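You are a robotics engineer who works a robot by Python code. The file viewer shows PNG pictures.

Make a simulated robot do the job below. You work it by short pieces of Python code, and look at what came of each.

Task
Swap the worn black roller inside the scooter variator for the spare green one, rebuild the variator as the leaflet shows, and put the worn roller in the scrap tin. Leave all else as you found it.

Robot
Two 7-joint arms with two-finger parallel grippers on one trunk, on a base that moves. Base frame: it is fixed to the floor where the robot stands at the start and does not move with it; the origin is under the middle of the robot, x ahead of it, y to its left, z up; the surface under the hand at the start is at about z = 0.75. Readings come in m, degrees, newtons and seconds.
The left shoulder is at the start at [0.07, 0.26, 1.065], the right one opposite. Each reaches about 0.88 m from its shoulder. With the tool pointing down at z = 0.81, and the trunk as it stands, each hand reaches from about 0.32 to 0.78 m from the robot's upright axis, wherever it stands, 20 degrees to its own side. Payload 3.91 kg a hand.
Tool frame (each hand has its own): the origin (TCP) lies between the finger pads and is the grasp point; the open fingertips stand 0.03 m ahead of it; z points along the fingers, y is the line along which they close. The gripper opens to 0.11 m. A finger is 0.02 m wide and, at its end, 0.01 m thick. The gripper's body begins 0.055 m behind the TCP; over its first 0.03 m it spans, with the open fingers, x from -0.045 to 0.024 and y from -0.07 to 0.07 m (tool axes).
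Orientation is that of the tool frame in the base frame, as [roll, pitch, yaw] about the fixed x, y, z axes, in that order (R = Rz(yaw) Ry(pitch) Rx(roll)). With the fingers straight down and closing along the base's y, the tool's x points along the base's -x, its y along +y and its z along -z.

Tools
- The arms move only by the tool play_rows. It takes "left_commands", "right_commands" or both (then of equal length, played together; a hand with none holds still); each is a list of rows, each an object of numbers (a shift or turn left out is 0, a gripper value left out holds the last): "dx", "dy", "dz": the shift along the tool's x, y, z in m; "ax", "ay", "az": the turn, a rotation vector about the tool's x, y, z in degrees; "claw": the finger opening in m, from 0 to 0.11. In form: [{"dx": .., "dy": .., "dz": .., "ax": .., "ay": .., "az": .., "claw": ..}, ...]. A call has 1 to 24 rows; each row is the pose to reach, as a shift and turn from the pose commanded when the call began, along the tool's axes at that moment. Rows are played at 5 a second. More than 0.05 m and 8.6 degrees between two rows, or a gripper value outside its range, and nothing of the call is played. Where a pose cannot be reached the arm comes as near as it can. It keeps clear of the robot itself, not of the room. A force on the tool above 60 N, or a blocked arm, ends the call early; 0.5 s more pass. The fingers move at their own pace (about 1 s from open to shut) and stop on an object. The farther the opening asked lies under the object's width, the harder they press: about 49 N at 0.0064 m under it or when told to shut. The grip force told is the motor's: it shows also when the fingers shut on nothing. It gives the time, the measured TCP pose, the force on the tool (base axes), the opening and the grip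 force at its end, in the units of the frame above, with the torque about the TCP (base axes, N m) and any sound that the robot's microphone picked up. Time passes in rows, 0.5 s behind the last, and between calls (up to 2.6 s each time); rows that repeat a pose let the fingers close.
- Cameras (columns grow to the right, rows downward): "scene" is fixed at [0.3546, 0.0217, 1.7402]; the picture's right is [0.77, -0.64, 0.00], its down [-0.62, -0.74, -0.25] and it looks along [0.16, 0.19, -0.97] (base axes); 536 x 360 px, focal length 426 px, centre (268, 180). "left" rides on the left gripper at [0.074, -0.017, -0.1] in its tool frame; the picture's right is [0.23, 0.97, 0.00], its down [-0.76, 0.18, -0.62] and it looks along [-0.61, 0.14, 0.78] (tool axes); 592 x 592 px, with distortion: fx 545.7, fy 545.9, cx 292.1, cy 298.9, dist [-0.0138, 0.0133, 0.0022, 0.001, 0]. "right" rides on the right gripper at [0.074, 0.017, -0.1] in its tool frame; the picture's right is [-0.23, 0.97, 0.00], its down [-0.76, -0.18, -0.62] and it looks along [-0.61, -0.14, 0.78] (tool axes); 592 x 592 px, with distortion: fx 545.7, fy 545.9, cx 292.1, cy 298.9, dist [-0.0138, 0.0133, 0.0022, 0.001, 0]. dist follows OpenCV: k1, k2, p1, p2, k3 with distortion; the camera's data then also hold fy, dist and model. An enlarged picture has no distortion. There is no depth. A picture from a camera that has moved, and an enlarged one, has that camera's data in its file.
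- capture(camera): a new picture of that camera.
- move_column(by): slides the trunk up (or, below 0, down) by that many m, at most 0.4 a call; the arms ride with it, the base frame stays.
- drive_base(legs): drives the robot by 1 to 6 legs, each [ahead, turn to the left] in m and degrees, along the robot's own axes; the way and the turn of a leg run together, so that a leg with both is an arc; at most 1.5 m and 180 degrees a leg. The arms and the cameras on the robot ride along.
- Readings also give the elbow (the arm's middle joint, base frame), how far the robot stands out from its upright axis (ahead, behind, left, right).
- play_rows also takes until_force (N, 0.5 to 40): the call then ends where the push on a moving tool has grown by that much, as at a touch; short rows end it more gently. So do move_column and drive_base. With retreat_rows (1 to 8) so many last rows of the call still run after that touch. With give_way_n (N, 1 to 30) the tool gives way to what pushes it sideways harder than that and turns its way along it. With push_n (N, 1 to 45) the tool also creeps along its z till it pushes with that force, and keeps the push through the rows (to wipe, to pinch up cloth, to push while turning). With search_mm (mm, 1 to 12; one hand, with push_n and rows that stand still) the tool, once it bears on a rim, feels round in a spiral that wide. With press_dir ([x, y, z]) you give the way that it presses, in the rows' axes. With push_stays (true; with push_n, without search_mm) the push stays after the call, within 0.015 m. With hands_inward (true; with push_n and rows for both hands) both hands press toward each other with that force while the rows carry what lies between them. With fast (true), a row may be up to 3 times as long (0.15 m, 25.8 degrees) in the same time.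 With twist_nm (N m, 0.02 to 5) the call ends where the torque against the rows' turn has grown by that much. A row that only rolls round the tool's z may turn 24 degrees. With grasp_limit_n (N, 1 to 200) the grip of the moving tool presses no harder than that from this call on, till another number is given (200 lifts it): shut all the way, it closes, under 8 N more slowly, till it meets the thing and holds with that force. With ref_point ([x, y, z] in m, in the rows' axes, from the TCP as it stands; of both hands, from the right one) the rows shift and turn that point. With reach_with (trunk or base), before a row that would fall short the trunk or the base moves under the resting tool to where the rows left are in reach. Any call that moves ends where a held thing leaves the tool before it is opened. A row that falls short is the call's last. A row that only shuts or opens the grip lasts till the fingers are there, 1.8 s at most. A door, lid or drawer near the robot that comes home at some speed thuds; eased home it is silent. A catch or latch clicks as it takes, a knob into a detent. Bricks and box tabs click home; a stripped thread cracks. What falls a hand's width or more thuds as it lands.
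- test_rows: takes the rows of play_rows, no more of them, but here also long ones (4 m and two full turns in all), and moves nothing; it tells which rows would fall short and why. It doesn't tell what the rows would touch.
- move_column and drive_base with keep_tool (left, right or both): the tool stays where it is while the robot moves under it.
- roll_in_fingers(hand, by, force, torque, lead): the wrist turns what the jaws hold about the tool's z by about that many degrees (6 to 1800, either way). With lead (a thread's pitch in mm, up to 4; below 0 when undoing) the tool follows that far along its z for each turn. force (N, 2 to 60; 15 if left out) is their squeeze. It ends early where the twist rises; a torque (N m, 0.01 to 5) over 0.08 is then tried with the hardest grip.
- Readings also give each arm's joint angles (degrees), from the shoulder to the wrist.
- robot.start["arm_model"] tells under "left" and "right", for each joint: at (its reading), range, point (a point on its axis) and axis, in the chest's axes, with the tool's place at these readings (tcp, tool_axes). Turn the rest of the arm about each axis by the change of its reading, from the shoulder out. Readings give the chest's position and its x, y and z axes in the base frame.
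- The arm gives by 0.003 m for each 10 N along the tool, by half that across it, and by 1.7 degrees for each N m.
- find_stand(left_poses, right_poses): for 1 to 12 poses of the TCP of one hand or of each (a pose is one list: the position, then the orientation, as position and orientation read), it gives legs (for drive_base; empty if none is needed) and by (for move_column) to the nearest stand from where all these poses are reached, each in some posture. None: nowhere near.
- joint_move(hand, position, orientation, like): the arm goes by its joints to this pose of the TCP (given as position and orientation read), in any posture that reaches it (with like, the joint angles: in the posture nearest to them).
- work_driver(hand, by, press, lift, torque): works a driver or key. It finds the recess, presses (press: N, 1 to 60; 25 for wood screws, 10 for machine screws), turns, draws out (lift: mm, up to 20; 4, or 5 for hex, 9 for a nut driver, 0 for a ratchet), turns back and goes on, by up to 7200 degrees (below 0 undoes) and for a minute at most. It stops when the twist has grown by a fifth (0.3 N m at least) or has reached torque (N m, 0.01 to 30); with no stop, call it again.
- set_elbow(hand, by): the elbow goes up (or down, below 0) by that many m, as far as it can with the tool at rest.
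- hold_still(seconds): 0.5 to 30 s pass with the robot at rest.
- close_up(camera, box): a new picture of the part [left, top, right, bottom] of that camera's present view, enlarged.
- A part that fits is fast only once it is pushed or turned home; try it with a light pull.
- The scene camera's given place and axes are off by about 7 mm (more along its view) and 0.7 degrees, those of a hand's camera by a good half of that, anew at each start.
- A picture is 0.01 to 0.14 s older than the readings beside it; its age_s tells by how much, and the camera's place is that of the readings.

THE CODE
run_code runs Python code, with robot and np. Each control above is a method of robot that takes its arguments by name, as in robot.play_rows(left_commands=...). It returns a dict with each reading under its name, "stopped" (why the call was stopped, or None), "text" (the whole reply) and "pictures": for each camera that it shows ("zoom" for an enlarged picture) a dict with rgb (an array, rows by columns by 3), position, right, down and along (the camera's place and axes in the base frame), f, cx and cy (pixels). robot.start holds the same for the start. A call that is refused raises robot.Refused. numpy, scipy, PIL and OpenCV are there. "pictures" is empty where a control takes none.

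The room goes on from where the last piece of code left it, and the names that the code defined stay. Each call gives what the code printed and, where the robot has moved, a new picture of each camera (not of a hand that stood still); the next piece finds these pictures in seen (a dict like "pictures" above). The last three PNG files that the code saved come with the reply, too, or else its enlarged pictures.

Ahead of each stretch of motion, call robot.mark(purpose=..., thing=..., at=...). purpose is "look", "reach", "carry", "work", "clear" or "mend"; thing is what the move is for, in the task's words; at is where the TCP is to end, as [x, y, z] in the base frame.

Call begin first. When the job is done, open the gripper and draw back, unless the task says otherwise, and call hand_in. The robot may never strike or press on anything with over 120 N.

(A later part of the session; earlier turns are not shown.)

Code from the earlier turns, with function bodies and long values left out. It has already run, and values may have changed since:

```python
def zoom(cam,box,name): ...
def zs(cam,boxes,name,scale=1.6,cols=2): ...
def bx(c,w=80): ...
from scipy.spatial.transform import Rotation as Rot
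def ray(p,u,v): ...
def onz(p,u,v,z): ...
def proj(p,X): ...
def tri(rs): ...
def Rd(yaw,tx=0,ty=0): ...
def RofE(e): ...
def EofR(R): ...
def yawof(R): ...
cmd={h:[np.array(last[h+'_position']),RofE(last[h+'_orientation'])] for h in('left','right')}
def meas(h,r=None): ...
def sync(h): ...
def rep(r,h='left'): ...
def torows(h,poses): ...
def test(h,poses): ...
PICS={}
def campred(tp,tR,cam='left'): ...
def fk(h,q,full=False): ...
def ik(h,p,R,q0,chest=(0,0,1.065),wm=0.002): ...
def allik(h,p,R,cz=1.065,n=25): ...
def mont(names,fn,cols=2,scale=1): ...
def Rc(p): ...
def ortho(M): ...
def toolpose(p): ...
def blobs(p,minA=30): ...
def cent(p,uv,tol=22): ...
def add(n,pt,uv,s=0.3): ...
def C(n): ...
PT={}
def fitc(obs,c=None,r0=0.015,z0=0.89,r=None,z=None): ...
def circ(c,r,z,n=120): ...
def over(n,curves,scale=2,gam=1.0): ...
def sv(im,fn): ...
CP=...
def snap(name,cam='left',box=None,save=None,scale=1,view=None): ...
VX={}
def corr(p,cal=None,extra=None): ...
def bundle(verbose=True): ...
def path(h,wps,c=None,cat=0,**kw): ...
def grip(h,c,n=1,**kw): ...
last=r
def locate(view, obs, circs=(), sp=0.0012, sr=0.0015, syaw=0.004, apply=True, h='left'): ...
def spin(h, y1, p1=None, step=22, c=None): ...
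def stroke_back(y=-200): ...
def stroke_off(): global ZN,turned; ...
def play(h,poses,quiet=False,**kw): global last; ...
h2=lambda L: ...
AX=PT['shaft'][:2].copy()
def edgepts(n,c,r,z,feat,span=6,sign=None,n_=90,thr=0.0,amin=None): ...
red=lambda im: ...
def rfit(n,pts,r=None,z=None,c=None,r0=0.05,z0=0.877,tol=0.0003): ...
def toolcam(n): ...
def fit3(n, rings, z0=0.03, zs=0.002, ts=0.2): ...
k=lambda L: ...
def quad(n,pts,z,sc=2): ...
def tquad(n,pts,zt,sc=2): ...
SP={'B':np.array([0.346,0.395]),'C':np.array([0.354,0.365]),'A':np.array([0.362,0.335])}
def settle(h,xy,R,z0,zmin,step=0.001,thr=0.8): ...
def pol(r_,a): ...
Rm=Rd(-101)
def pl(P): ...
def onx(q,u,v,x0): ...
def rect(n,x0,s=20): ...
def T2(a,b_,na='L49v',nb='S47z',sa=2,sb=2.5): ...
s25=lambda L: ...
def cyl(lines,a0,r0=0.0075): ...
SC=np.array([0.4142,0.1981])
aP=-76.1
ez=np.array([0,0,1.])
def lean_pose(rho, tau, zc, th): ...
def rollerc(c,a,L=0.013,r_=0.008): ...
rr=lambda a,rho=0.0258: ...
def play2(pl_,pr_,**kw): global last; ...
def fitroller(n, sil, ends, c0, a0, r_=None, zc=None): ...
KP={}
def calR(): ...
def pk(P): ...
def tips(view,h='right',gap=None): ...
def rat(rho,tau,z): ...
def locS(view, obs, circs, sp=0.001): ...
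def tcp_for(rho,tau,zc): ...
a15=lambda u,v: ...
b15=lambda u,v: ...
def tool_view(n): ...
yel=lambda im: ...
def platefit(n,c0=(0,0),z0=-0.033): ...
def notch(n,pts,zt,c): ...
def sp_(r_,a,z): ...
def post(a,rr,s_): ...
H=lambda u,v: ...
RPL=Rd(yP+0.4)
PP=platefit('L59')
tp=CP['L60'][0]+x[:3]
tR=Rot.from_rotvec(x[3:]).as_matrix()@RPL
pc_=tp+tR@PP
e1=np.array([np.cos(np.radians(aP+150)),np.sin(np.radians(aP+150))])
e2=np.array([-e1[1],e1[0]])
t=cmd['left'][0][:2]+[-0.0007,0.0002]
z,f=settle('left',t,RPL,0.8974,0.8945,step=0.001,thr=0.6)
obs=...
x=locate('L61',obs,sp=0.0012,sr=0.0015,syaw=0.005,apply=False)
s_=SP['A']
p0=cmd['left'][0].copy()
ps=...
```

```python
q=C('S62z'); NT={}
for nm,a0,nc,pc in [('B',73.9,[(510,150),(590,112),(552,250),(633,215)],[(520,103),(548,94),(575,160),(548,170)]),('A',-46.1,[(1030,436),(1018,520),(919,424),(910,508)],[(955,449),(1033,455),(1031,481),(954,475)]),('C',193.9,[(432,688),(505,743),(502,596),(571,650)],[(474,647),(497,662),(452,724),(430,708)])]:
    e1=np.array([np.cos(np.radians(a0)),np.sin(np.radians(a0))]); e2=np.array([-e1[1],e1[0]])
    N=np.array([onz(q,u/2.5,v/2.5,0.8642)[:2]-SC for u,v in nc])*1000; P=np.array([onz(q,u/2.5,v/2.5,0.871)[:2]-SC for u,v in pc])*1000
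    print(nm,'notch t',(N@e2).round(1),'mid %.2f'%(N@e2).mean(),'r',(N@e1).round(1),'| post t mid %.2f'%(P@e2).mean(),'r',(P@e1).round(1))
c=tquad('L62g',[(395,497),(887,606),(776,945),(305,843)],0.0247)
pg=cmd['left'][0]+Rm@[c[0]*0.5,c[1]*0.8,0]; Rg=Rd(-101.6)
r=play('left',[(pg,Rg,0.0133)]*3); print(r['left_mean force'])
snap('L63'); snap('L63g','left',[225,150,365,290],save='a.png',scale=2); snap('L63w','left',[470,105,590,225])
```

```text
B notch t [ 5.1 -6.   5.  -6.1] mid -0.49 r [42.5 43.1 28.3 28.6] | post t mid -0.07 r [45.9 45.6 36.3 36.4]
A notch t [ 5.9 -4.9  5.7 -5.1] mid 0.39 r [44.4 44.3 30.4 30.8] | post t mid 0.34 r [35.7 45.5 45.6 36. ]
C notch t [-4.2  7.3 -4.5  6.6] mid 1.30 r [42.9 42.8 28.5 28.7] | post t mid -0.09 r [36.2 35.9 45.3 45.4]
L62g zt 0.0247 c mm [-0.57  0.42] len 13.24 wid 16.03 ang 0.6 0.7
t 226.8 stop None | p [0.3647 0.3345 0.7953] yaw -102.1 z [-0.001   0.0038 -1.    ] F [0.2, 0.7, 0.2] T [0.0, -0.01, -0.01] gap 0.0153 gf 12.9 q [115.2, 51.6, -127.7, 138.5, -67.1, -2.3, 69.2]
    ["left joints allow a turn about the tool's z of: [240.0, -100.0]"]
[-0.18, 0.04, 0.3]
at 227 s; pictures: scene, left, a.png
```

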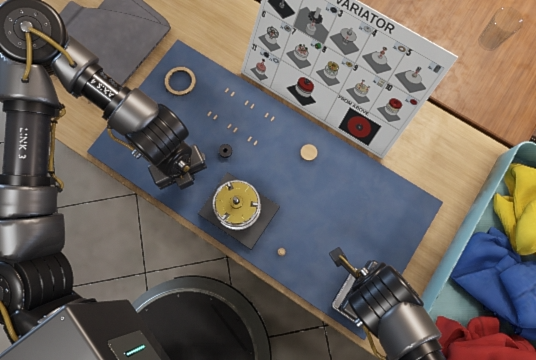

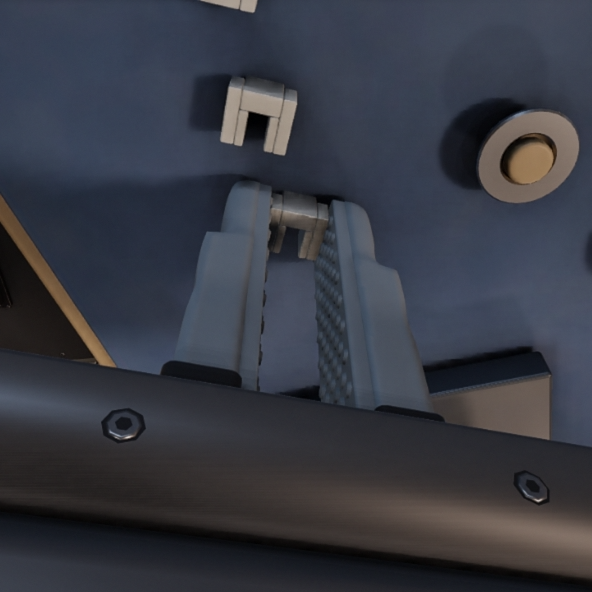

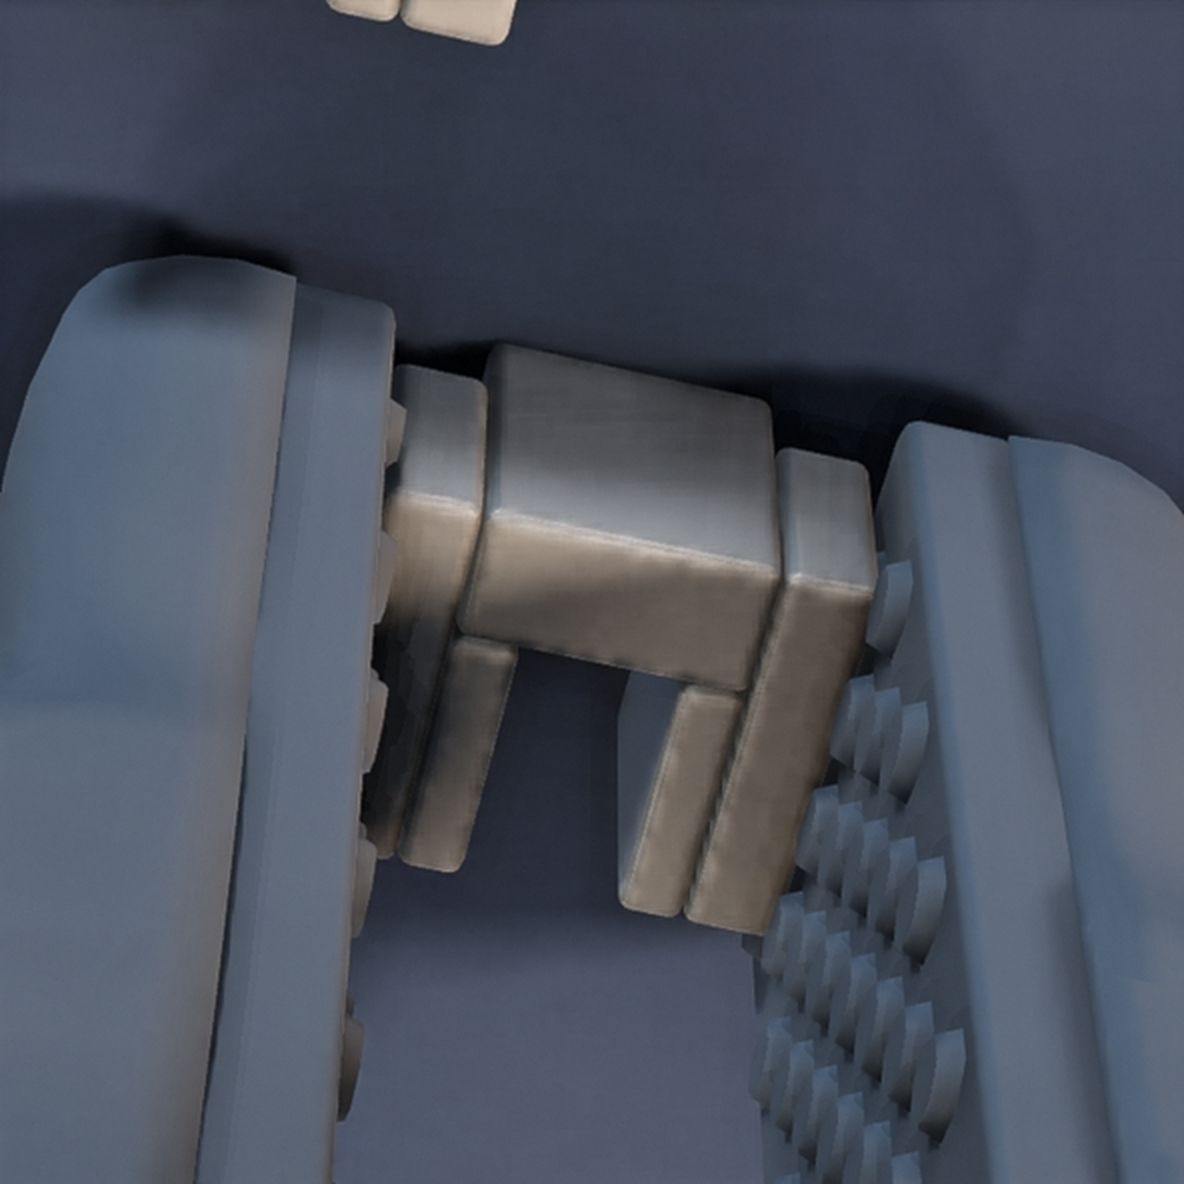

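```python
def gmeas(n,P,zt):
    q=toolcam(n); o={k_:onz(q,u/2,v/2,zt)[:2]*1000 for k_,(u,v) in P.items()}
    for k_,v in o.items(): print(' ',k_,v.round(2))
    return o
G=gmeas('L63g',dict(bl=(486,513),br=(780,576),fl=(396,864),fr=(683,921),sl0=(519,646),sr0=(684,683),sl1=(458,876),sr1=(617,908),fl_r=(877,596)),0.0247)
q=toolcam('L63g')
for uv in[(497,342),(772,400)]: print('bottom',onx(q,uv[0]/2,uv[1]/2,(G['bl'][0]+G['br'][0])/2000)*1000)
for uv in[(400,363),(866,463)]: print('flange bottom',onx(q,uv[0]/2,uv[1]/2,(G['bl'][0]+G['br'][0])/2000)*1000)
```

```text
bl [ 6.24 -4.62]
  br [6.23 4.89]
  fl [-7.15 -4.61]
  fr [-7.12  5.14]
  sl0 [ 1.84 -2.54]
  sr0 [1.75 2.91]
  sl1 [-7.13 -2.52]
  sr1 [-7.13  2.88]
  fl_r [6.25 8.06]
bottom [ 6.2344 -4.4404 36.4943]
bottom [ 6.2344  5.0317 36.6501]
flange bottom [ 6.2344 -7.6457 33.4959]
flange bottom [ 6.2344  8.1525 33.5867]
at 227 s; pictures: none, as the robot has not moved
```

```python
import inspect
print({k:(np.round(v*1000,2)) for k,v in list(VX.items())[-8:]})
print({k:(np.round(v[0],4),round(yawof(v[1]),1)) for k,v in list(CP.items())[-14:]})
print(PT['shaft'],KP.keys() if hasattr(KP,'keys') else KP)
p=snap('S70','scene',bx((236,203),80),'a.png')
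p=snap('S70f','scene',None,'b.png',2)
p=snap('L64','left',None,'c.png',1.5)
```

```text
{'L51': array([ 1.71, -1.15, -1.11, -0.08, -0.02, -3.64]), 'L52': array([ 1.25, -0.94, -1.55, -0.13,  0.12, -2.95]), 'L53': array([ 0.66, -0.37, -1.03,  0.34,  1.08, -0.01]), 'L54': array([ 0.89, -0.16, -0.21,  0.66,  1.99, -0.01]), 'L58': array([ 0.28, -1.16, -1.69,  0.79, -0.87, -8.24]), 'L59': array([ 0.44, -0.04, -1.52,  0.71, -0.37, -4.83]), 'L60': array([ 0.81, -0.09, -1.19, -0.86, -1.58, -1.02]), 'L61': array([ 0.56, -0.02, -1.27, -0.95, -2.  , -0.26])}
{'R6': (array([ 0.496, -0.1  ,  0.842]), np.float64(-74.0)), 'L52': (array([0.5062, 0.4333, 0.806 ]), np.float64(-72.0)), 'L53': (array([0.4182, 0.1803, 0.906 ]), np.float64(-75.9)), 'L54': (array([0.4181, 0.18  , 0.8939]), np.float64(-75.9)), 'L55': (array([0.462, 0.18 , 0.952]), np.float64(-90.0)), 'L56': (array([0.6314, 0.2048, 0.8042]), np.float64(-101.5)), 'TOOL': (array([0., 0., 0.]), np.float64(-0.0)), 'L57': (array([0.6302, 0.2061, 0.8056]), np.float64(-101.5)), 'L58': (array([0.4144, 0.1992, 0.9445]), np.float64(-98.3)), 'L59': (array([0.4147, 0.1998, 0.9245]), np.float64(-97.9)), 'L60': (array([0.4146, 0.1991, 0.899 ]), np.float64(-97.9)), 'L61': (array([0.4139, 0.1993, 0.8967]), np.float64(-97.9)), 'L62': (array([0.362 , 0.335 , 0.7962]), np.float64(-101.0)), 'L63': (array([0.3623, 0.3347, 0.7962]), np.float64(-101.6))}
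[0.4146 0.1979 0.9019] dict_keys(['w2', 'w3', 'pin', 'pif', 'w4', 'w5', 'w6', 'pof', 'bc', 'w7', 'pc1', 'pc2'])
at 227 s; pictures: a.png, b.png, c.png
```

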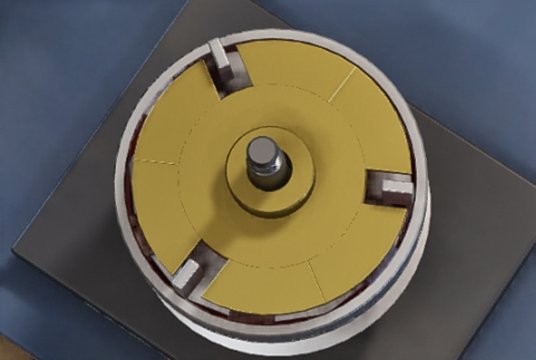

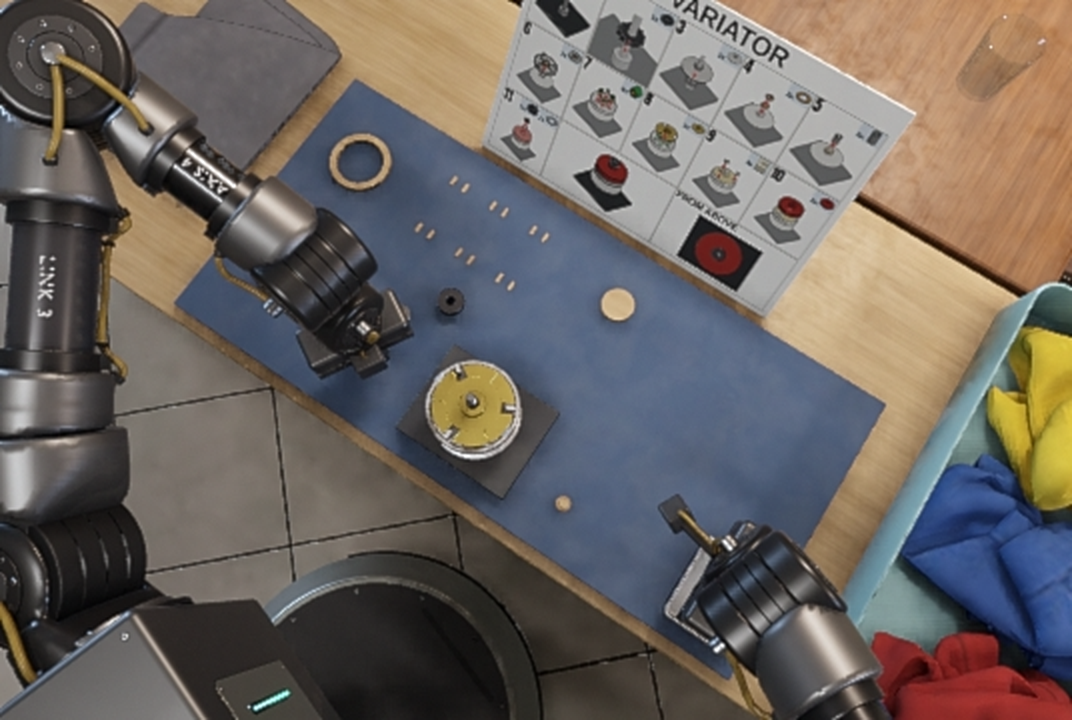

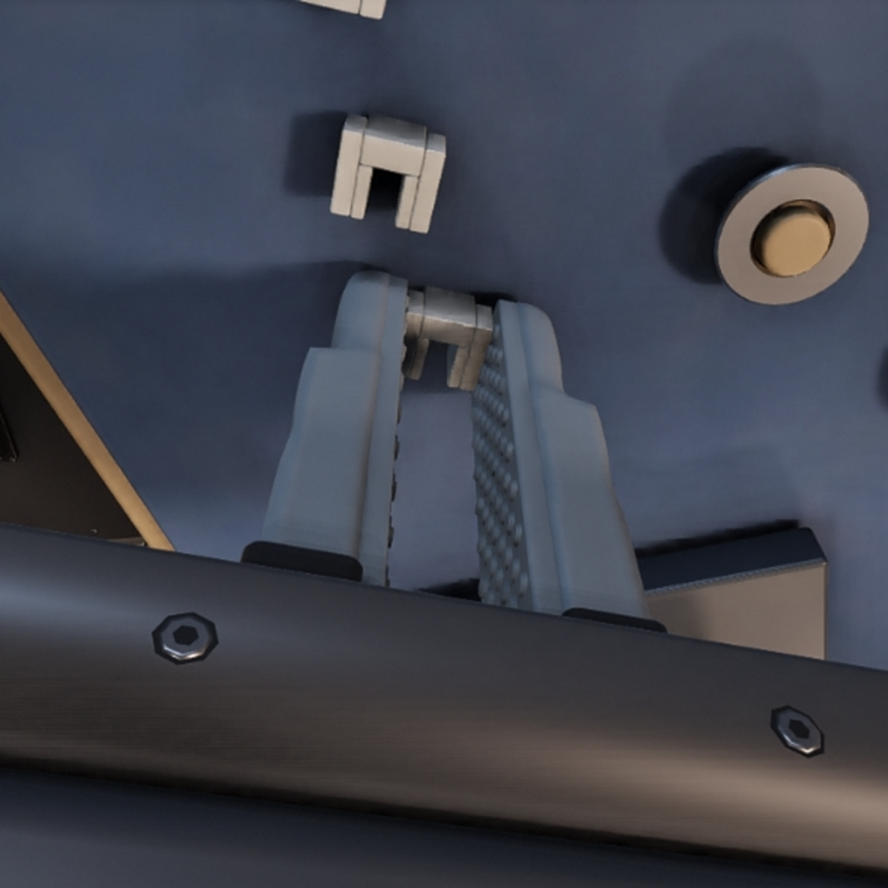

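```python
def gpos(a,r_,t_,z):
    e1=np.array([np.cos(np.radians(a)),np.sin(np.radians(a))]); e2=np.array([-e1[1],e1[0]])
    return np.r_[SC+e1*r_+e2*t_,z]
aA=-46.1
tA=gpos(aA,0.0374,-0.0002,0.914)+[-0.0005,0.0003,0]
p0,R0=cmd['left']
wp=[(p0+[0,0,0.04],R0),((0.380,0.295,0.945),Rd(-82)),((0.425,0.205,0.957),Rd(-52)),(np.r_[tA[:2],0.945],Rd(aA)),(tA,Rd(aA))]
ps=path('left',wp)
print(len(ps)); 
for p,R,c in ps: print(p.round(4),round(yawof(R),1), round(np.linalg.norm(p[:2]-AX),3))
test('left',ps)
```

```text
13
[0.3623 0.3347 0.8048] -101.6 0.146
[0.3627 0.3338 0.8303] -101.2 0.146
[0.3666 0.325  0.8627] -96.8 0.136
[0.3718 0.3134 0.8945] -91.1 0.123
[0.377  0.3018 0.9263] -85.4 0.111
[0.3843 0.2864 0.9458] -79.2 0.094
[0.3945 0.266  0.9489] -72.3 0.071
[0.4048 0.2455 0.9516] -65.5 0.049
[0.415  0.225  0.9543] -58.7 0.027
[0.4257 0.2029 0.9549] -52.1 0.012
[0.4369 0.1773 0.9437] -47.1 0.03
[0.4395 0.1713 0.9226] -46.1 0.036
[0.4395 0.1713 0.914 ] -46.1 0.036
every row is in reach
at 227 s; pictures: scene
```

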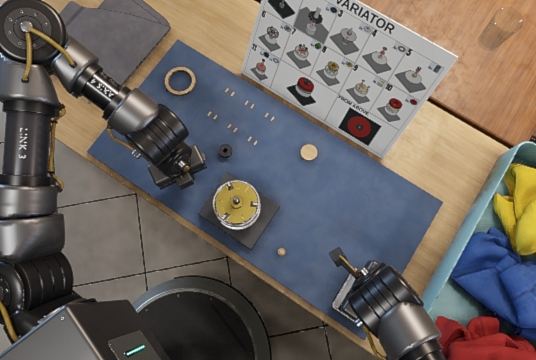

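```python
robot.mark(purpose='carry',thing='first white slide guide to its post',at=[float(v) for v in tA])
ps=path('left',wp,v=0.03)
play('left',ps+[ps[-1]])
snap('L65','left',None)
snap('L65z','left',[225,130,385,290],'a.png',1.5)
snap('L65w','left',[170,20,450,300],'b.png',1.5)
snap('S71','scene',bx((236,203),80))
print(PICS['L65z']['rgb'].shape)
```

```text
t 229.9 stop None | p [0.4415 0.1707 0.9141] yaw -46.5 z [-0.0038 -0.0036 -1.    ] F [-0.1, 0.5, -0.2] T [-0.04, 0.01, 0.01] gap 0.0151 gf 13.3 q [125.0, 24.1, -115.8, 122.3, -64.2, 21.5, 139.4]
    ["left joints allow a turn about the tool's z of: [310.0, -30.0]"]
(592, 592, 3)
at 230 s; pictures: scene, left, a.png, b.png
```

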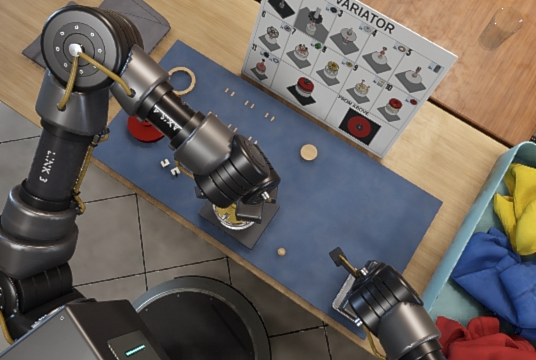

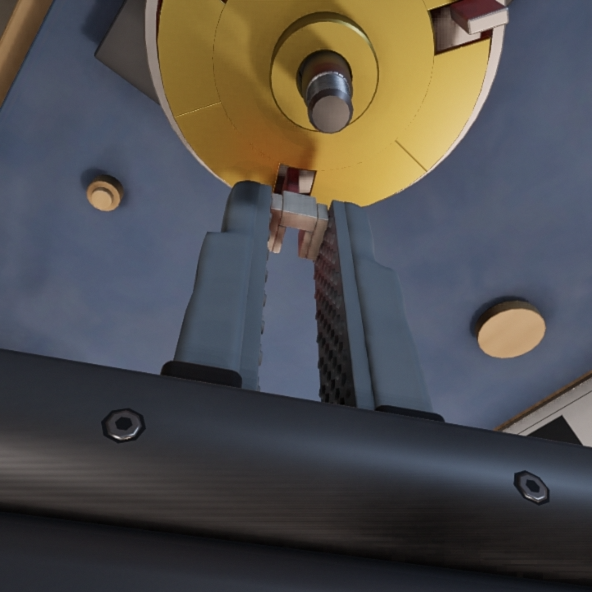

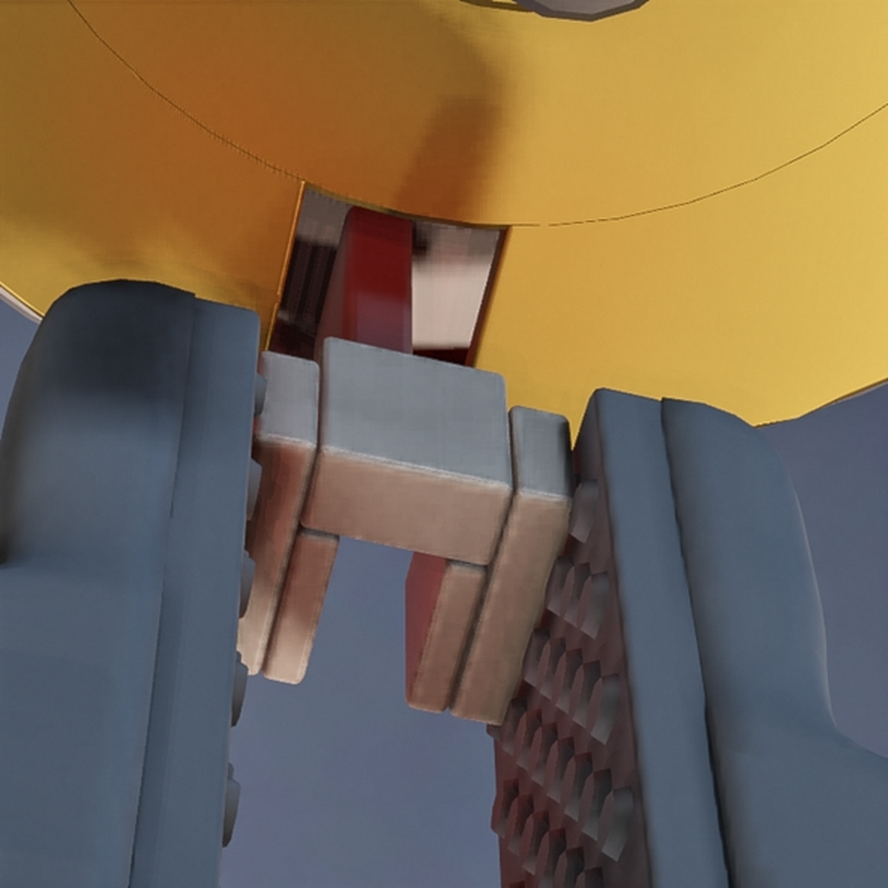

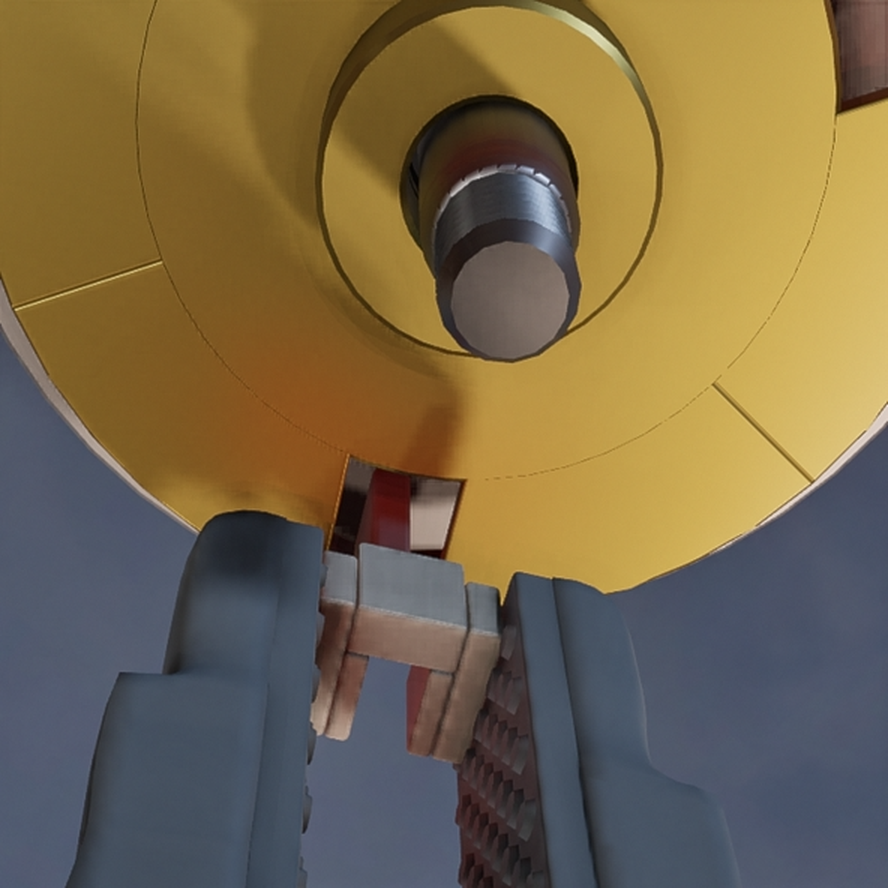

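```python
snap('L65p','left',[54,145,154,245])
snap('L65d','left',[460,280,560,380])
snap('L65b','left',[410,0,520,110])
snap('L65n','left',[255,140,335,220])
mont(['L65p','L65d','L65b','L65n'],'a.png',2)
print(PT['peg3'],PT['disc'])
cur=[circ(AX,0.004,0.9019),circ(SC,0.0505,0.871)]
```

```text
[0.4321 0.0593 0.768 ] [0.6314 0.2048 0.7685]
at 230 s; pictures: a.png
```

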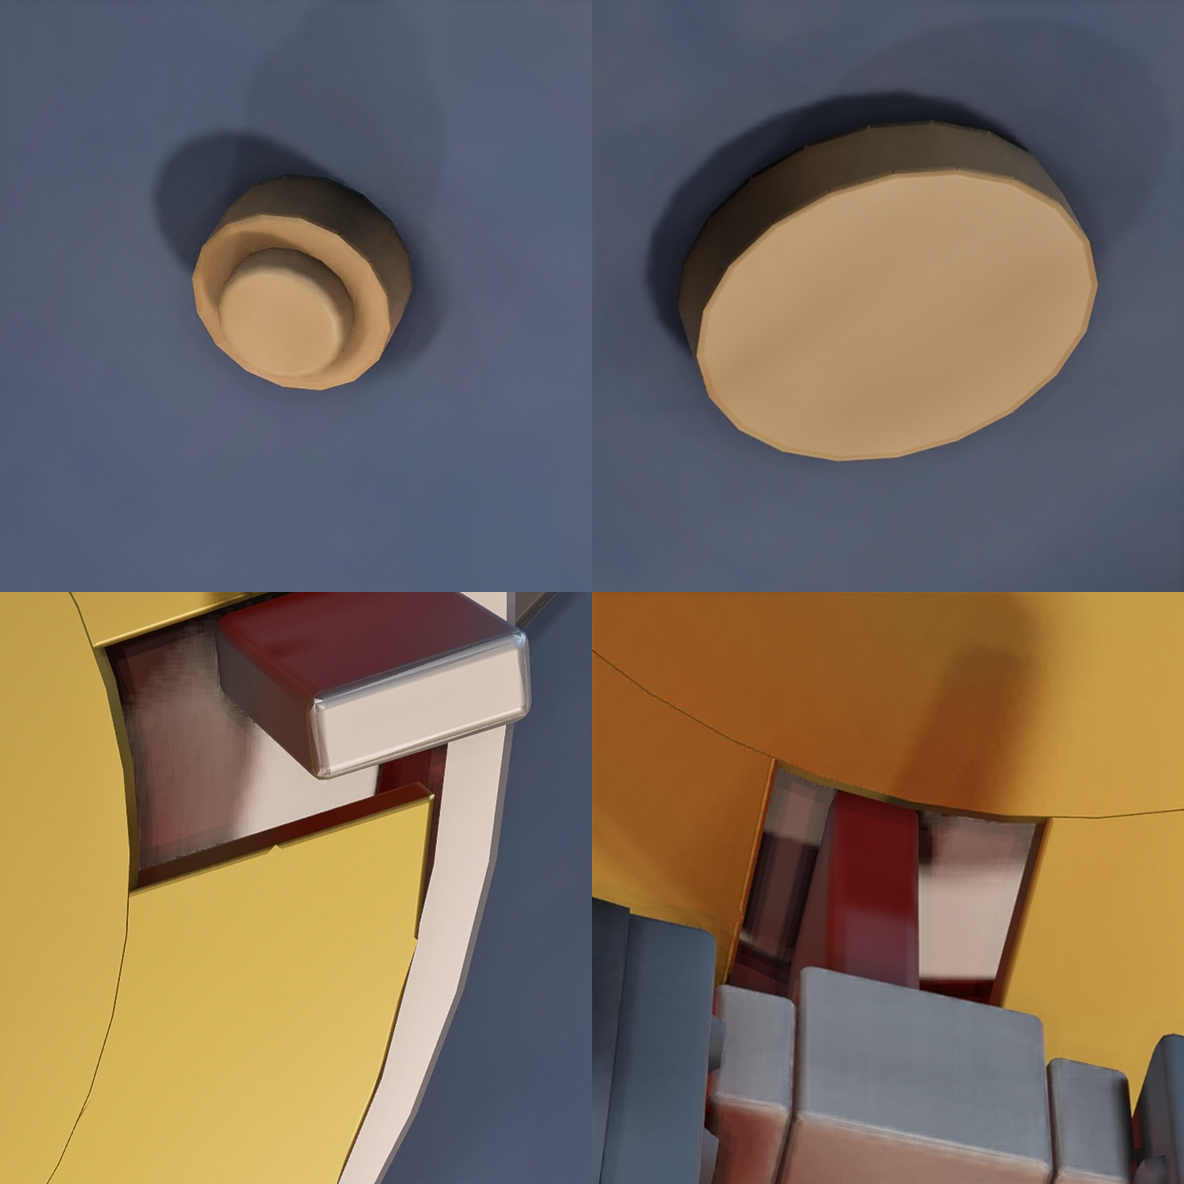

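```python
prior=np.array([0.0008,-0.0003,-0.0003,0,0,0])
obs=[('L65w',PT['shaft'],(510/1.5-0.17,300.5/1.5-0.17),False),('L65p',PT['peg3'],(283,316),False),('L65d',PT['disc'],(305,313.5),False),
     ('L65b',post(73.9,0.0408,0),(421,112),True)]
shc=[(u/1.5-0.17,v/1.5-0.17) for u,v in [(452,302),(568,298),(512,240),(507,360),(470,258),(552,256),(467,342),(550,343)]]
x=locS('L65',obs,[('L65w',AX,0.004,0.9019,shc)])
print('TCP',CP['L65'][0]+x[:3])
def rt(P,a):
    e1=np.array([np.cos(np.radians(a)),np.sin(np.radians(a))]); e2=np.array([-e1[1],e1[0]]); d=np.array(P)[:2]-SC
    return np.round([1000*d@e1,1000*d@e2],2)
print('TCP r,t',rt(CP['L65'][0]+x[:3],aA))
q=C('L65n')
for nm,(u,v) in {'notch corner L':(776-592,759-592),'notch corner R':(1050-592,818-592),'inner mid':(912-592,803-592),'L side':(730-592,980-592),'R side':(1006-592,1003-592)}.items():
    print(nm,rt(onz(q,u,v,0.864),aA))
def seg(a,b,n=30): return np.linspace(a,b,n)
dz=np.array([0,0,-0.014])
aa=aA+np.degrees(x[6])
cur=[np.vstack([seg(post(aa,0.036,s),post(aa,0.036,s)+dz) for s in(-1,1)]+[seg(post(aa,0.036,-1),post(aa,0.036,1)),seg(post(aa,0.036,-1),post(aa,0.0455,-1)),seg(post(aa,0.036,1),post(aa,0.0455,1))])]
sv(over('L65n',cur,2),'a.png')
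ab=73.9+np.degrees(x[6])
cur=[np.vstack([seg(post(ab,0.036,s),post(ab,0.036,s)+dz) for s in(-1,1)]+[seg(post(ab,0.036,-1),post(ab,0.036,1)),seg(post(ab,0.036,-1),post(ab,0.0455,-1)),seg(post(ab,0.036,1),post(ab,0.0455,1))])]
sv(over('L65b',cur,1),'b.png')
```

```text
L65 [ 1.97 -0.07  0.29 -2.78  1.7  -1.81] sheave turn 0.21 cost 18.9
TCP [0.4415 0.1712 0.9143]
TCP r,t [38.26  1.02]
notch corner L [30.22 -5.39]
notch corner R [30.1   6.05]
inner mid [30.78  0.41]
L side [40.26 -5.13]
R side [38.59  6.4 ]
at 230 s; pictures: a.png, b.png
```

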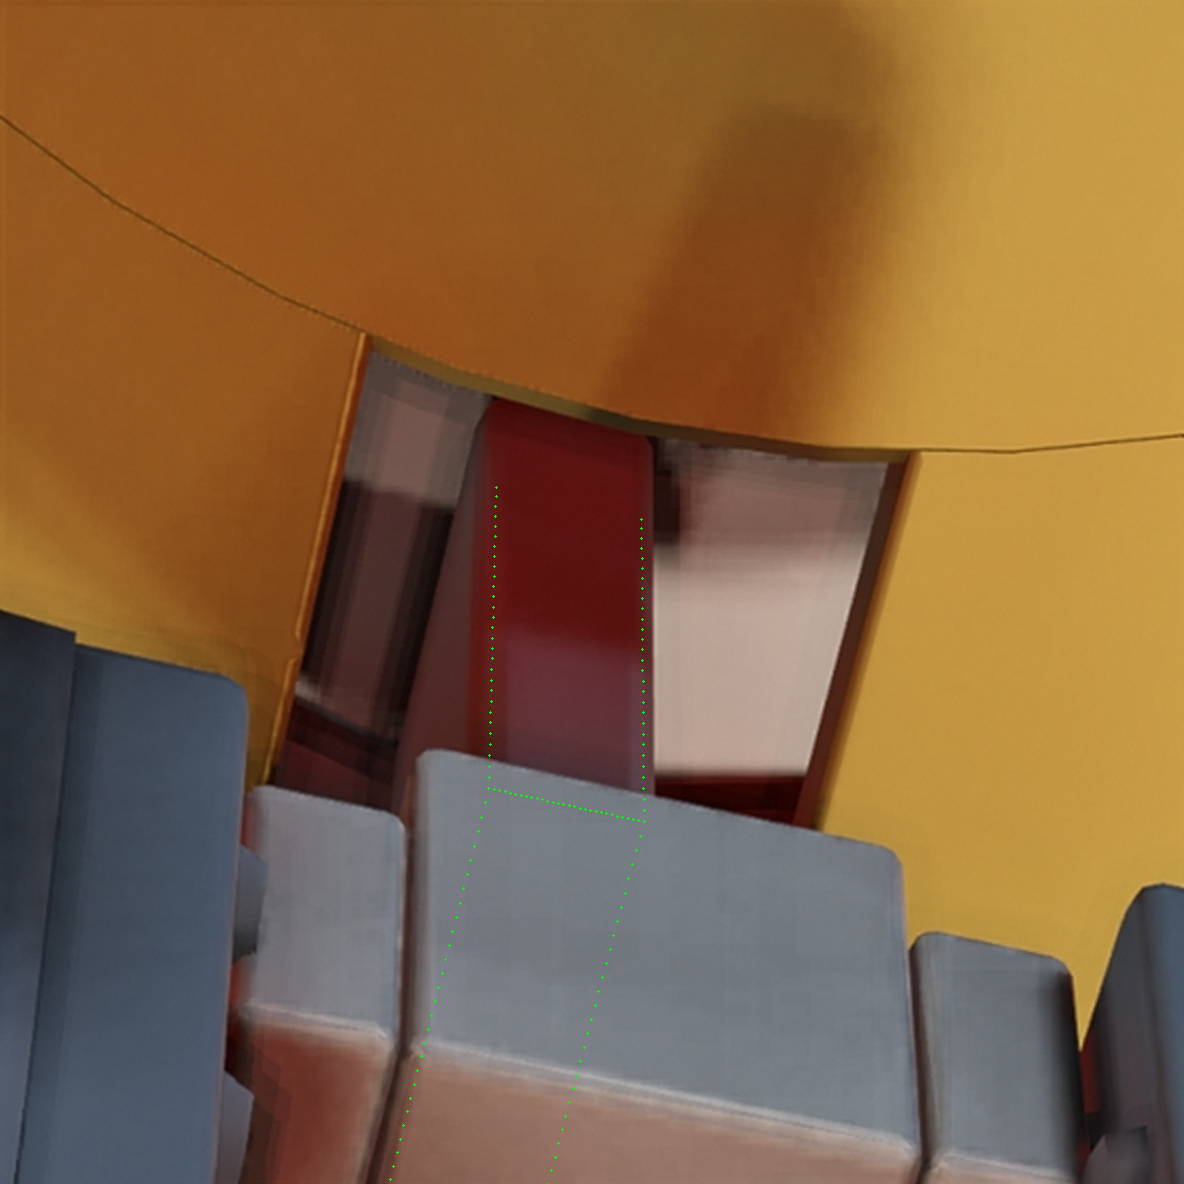

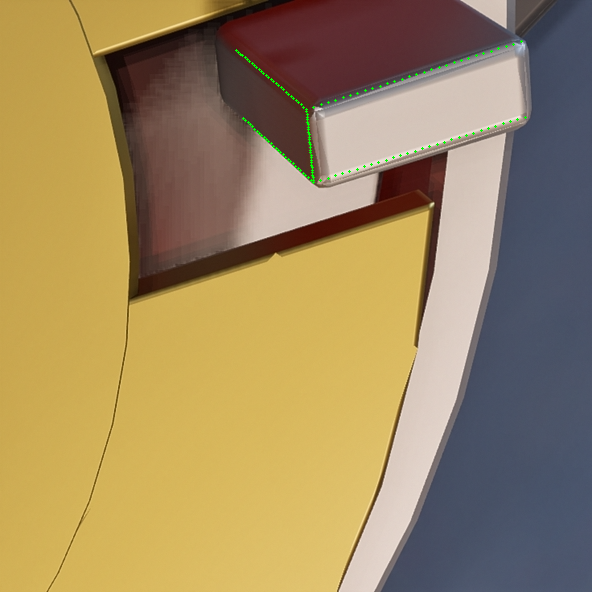

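```python
q=toolcam('L65n')
for nm,(u,v),z in [('bl',(420,750),0.0366),('br',(900,850),0.0366),('tl',(420,1043),0.0247),('tr',(915,1145),0.0247)]:
    print(nm,(onz(q,u/2,v/2,z)*1000).round(2))
e1=np.array([np.cos(np.radians(aA)),np.sin(np.radians(aA)),0]); e2=np.cross(ez,e1)
p1=cmd['left'][0]-0.0008*e1-0.00095*e2
RA=Rd(aA+0.2)
robot.mark(purpose='carry',thing='first slide guide onto its post',at=[float(p1[0]),float(p1[1]),0.897])
ps=[(np.r_[p1[:2],z],RA,None) for z in (0.9115,0.909,0.907,0.905,0.9035,0.9035,0.9035)]
r=play('left',ps,until_force=3)
print(r.get('left_mean force'))
snap('L66n','left',[255,140,335,220],'a.png',2)
snap('L66w','left',[170,0,450,280],'b.png',1.5)
```

```text
bl [ 6.07 -4.51 36.6 ]
br [ 6.17  4.92 36.6 ]
tl [ 6.32 -4.39 24.7 ]
tr [ 6.39  4.75 24.7 ]
t 231.6 stop stopped in row 6 (left hand): the force on the tool changed by as much as was asked; the commanded pose now lies on the row's line, as far along as the tool got | p [0.4397 0.1708 0.9056] yaw -46.2 z [-0.0026 -0.0049 -1.    ] F [-0.1, 0.6, 0.4] T [0.0, -0.03, -0.01] gap 0.0151 gf 13.6 q [124.0, 24.1, -115.8, 122.9, -64.0, 20.2, 140.3]
    ["left joints allow a turn about the tool's z of: [310.0, -30.0]", "stopped in row 6 (left hand): the force on the tool changed by as much as was asked; the commanded pose now lies on the row's line, as far along as the tool got"]
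None
at 232 s; pictures: scene, left, a.png, b.png
```

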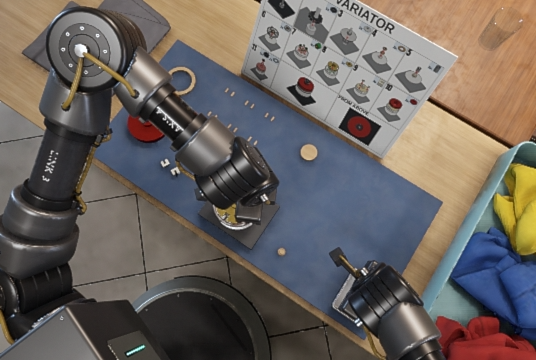

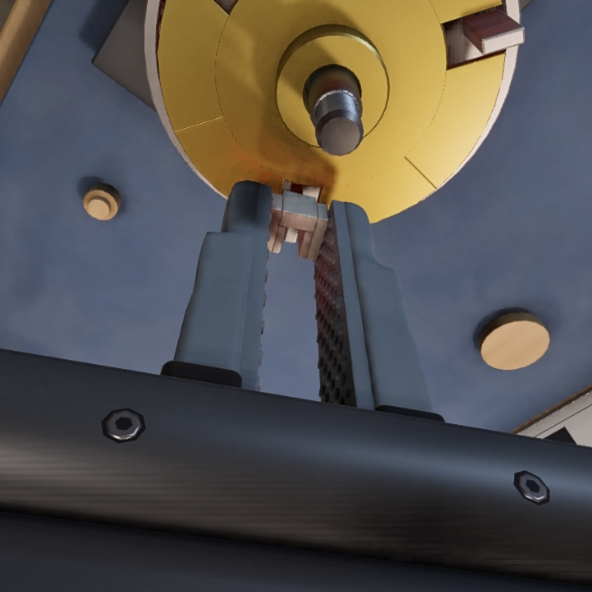

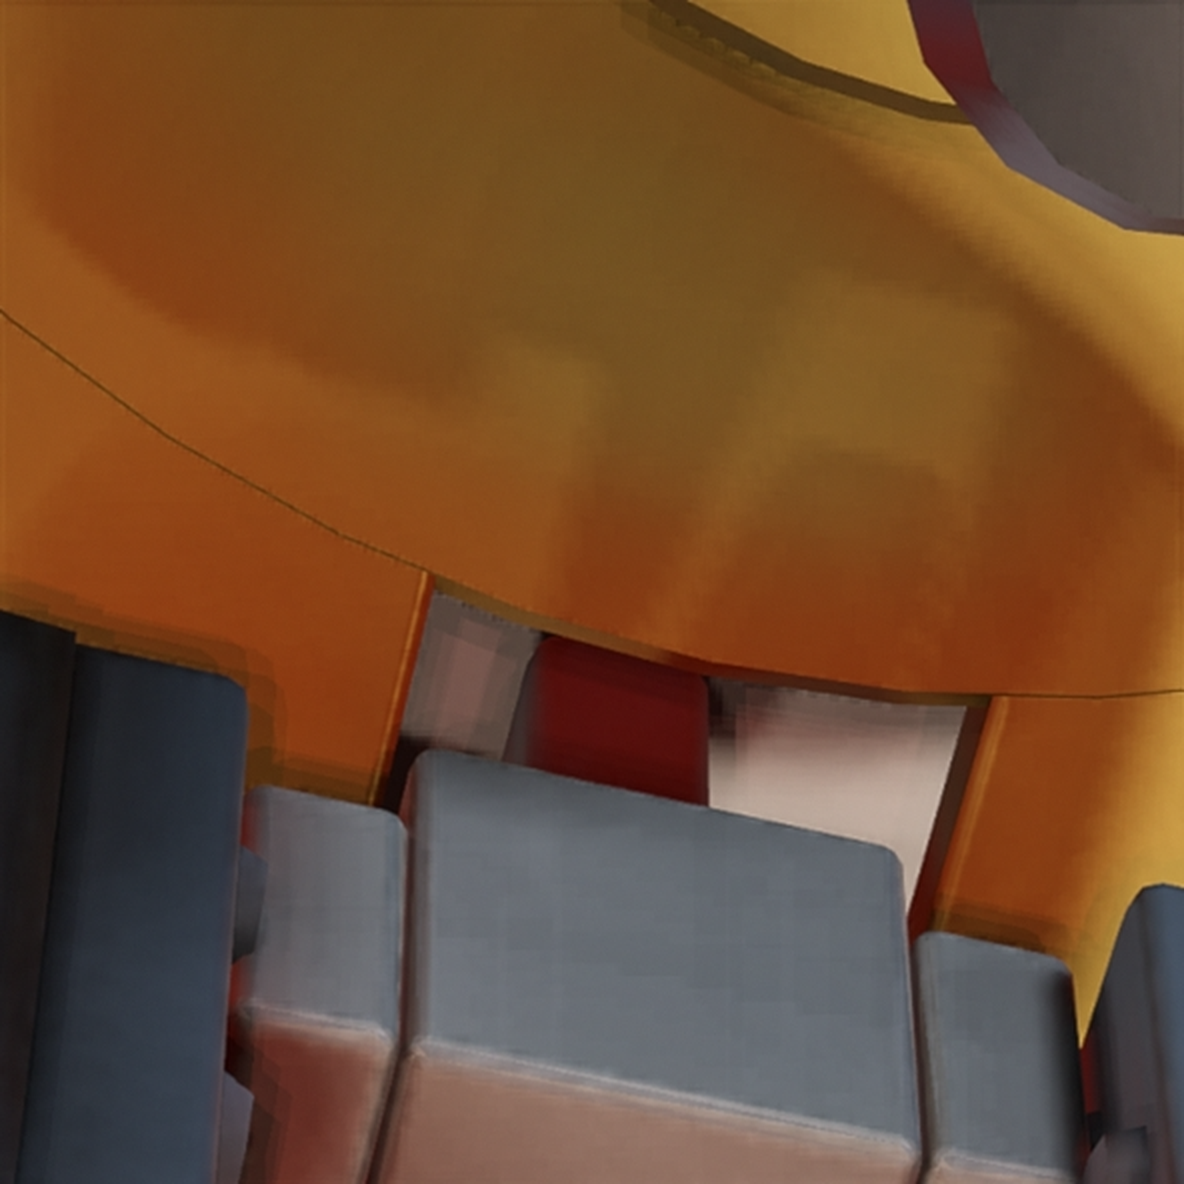

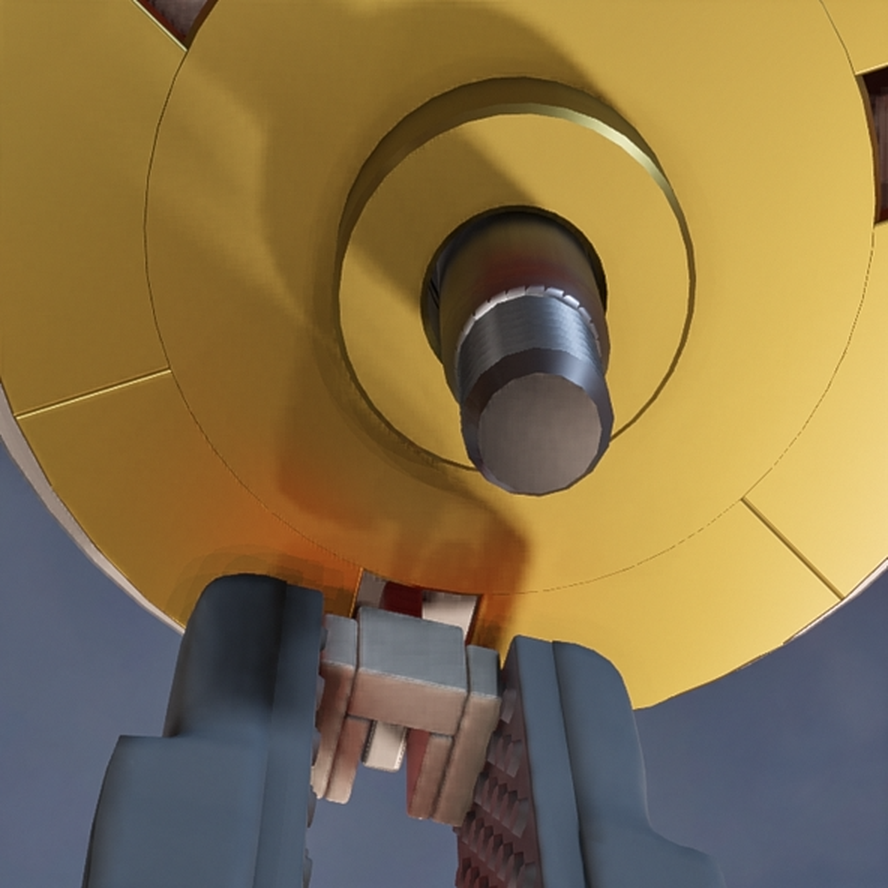

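```python
snap('L66p','left',[52,152,152,252])
snap('L66d','left',[465,290,565,390])
snap('L66b','left',[430,0,540,110])
snap('L66s','left',[255,195,335,275])
mont(['L66p','L66d','L66b','L66s'],'a.png',2)
print(last['text'])
```

```text
t: 231.6
left_position: [0.4397, 0.1708, 0.9056]
left_orientation: [-179.7, 0.1, 133.8]
left_wrist_force: [-0.1, 0.6, 0.4]
left_torque: [0.0, -0.03, -0.01]
left_finger_gap: 0.0151
left_grip_force: 13.6
left_joint angles: [124.0, 24.1, -115.8, 122.9, -64.0, 20.2, 140.3]
left_elbow: [0.3722, 0.3885, 1.2549]
right_position: [0.496, -0.1005, 0.8396]
right_orientation: [-179.8, 0.0, 106.0]
right_wrist_force: [-0.2, -0.2, -0.3]
right_torque: [-0.02, 0.02, 0.01]
right_finger_gap: 0.0122
right_grip_force: 11.2
right_joint angles: [111.2, 12.4, -114.4, 104.7, -66.0, 15.4, -105.0]
right_elbow: [0.424, -0.3148, 1.1886]
left joints allow a turn about the tool's z of: [310.0, -30.0]
trunk travel left (down, up): [-0.575, 0.365]
robot x, y, heading: [-0.0008, -0.0002, -0.0]
stands out: [0.556, 0.284, 0.463, 0.38]
chest position: [-0.0001, -0.0004, 1.0656]
chest axes: [[1.0, 0.0, -0.0001], [0.0, 1.0, 0.0], [0.0001, 0.0, 1.0]]
stopped in row 6 (left hand): the force on the tool changed by as much as was asked; the commanded pose now lies on the row's line, as far along as the tool got
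at 233 s; pictures: a.png
```

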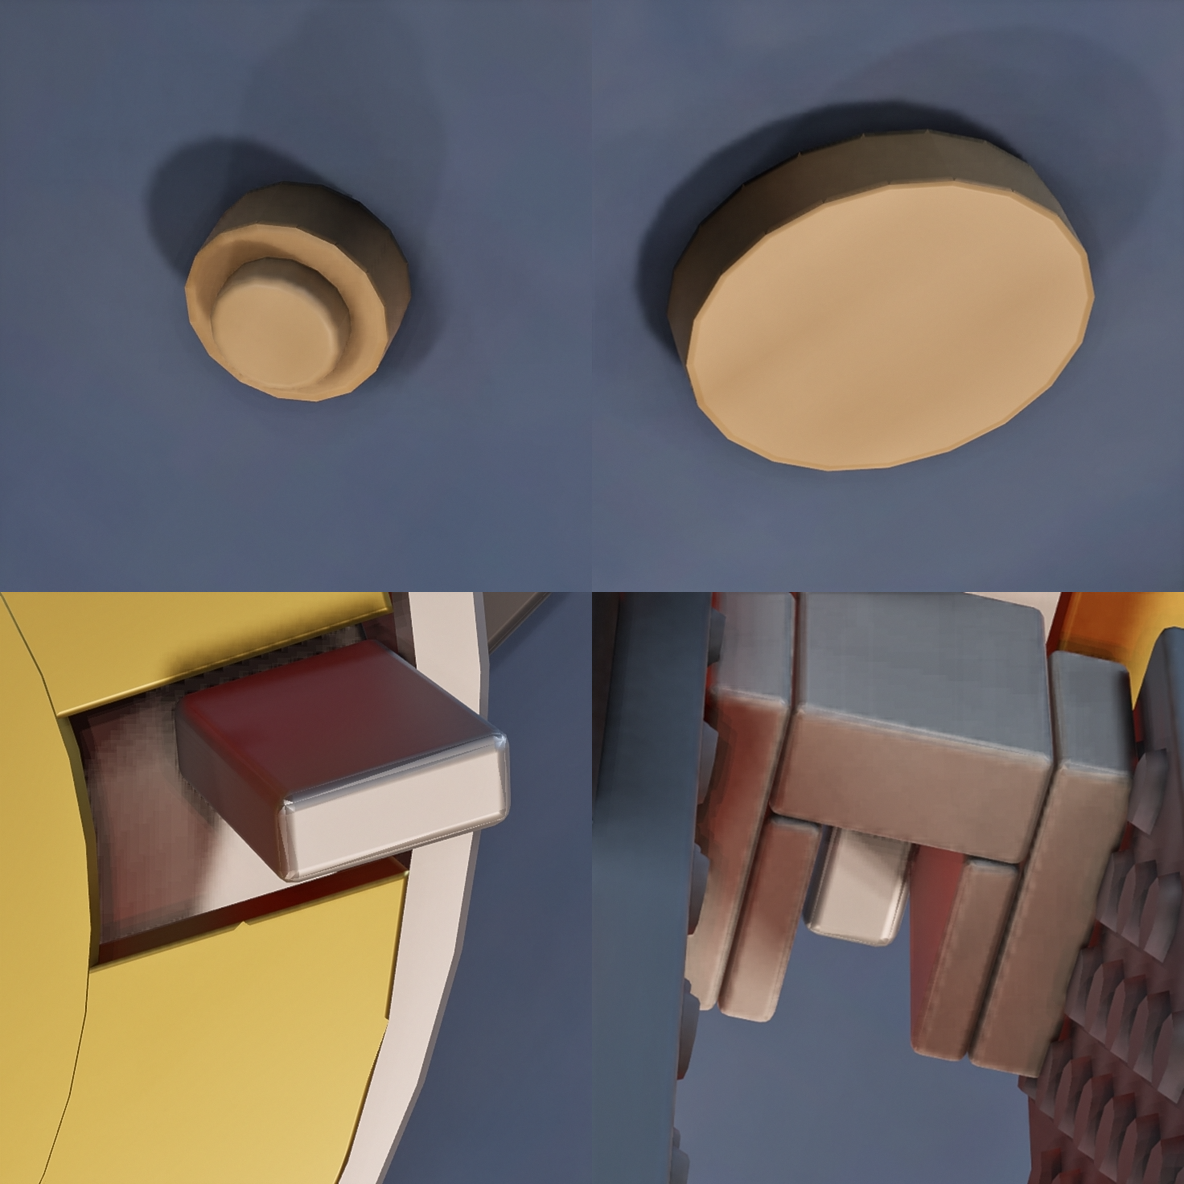

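```python
prior=np.array([0.0,0.0,0.0,-0.002,0.001,0])
obs=[('L66w',PT['shaft'],(539/1.5-0.17,433.5/1.5-0.17),False),('L66p',PT['peg3'],(277,327),False),('L66d',PT['disc'],(891-592,325),False),
     ('L66b',post(73.9,0.0408,0),(397,808-592),True)]
shc=[(u/1.5-0.17,v/1.5-0.17) for u,v in [(478,435),(601,430),(542,373),(535,494),(497,389),(586,390),(494,476),(582,476)]]
x=locS('L66',obs,[('L66w',AX,0.004,0.9019,shc)],sp=0.002)
Tt=CP['L66'][0]+x[:3]; print('TCP',Tt,'r,t',rt(Tt,aA),'cmd',cmd['left'][0],yawof(cmd['left'][1]))
q=C('L66n')
for nm,(u,v) in {'notch corner L':(432,572),'notch corner R':(1000,697),'inner mid':(712,662),'L side':(378,800),'R side':(940,925)}.items():
    print(nm,rt(onz(q,u/2,v/2,0.864),aA))
q=C('L66s')
for nm,(u,v) in {'post oL':(805,935),'post oR':(892,949)}.items(): print(nm,rt(onz(q,u-592,v-592,0.871),aA))
q=toolcam('L66n')
for nm,(u,v),z in [('bl',(420,750),0.0366),('br',(900,850),0.0366)]:
    print(nm,(onz(q,u/2,v/2,z)*1000).round(2))
```

```text
L66 [-0.11  0.18  0.15 -1.99  0.08  2.3 ] sheave turn -1.13 cost 9.0
TCP [0.4396 0.171  0.9058] r,t [37.14 -0.51] cmd [0.4397 0.1708 0.9056] -46.199999999999974
notch corner L [29.99 -5.43]
notch corner R [29.93  6.02]
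inner mid [30.55  0.34]
L side [35.02 -5.37]
R side [35.03  6.19]
post oL [46.34 -1.63]
post oR [46.14  1.91]
bl [ 6.07 -4.51 36.6 ]
br [ 6.17  4.92 36.6 ]
at 233 s; pictures: none, as the robot has not moved
```

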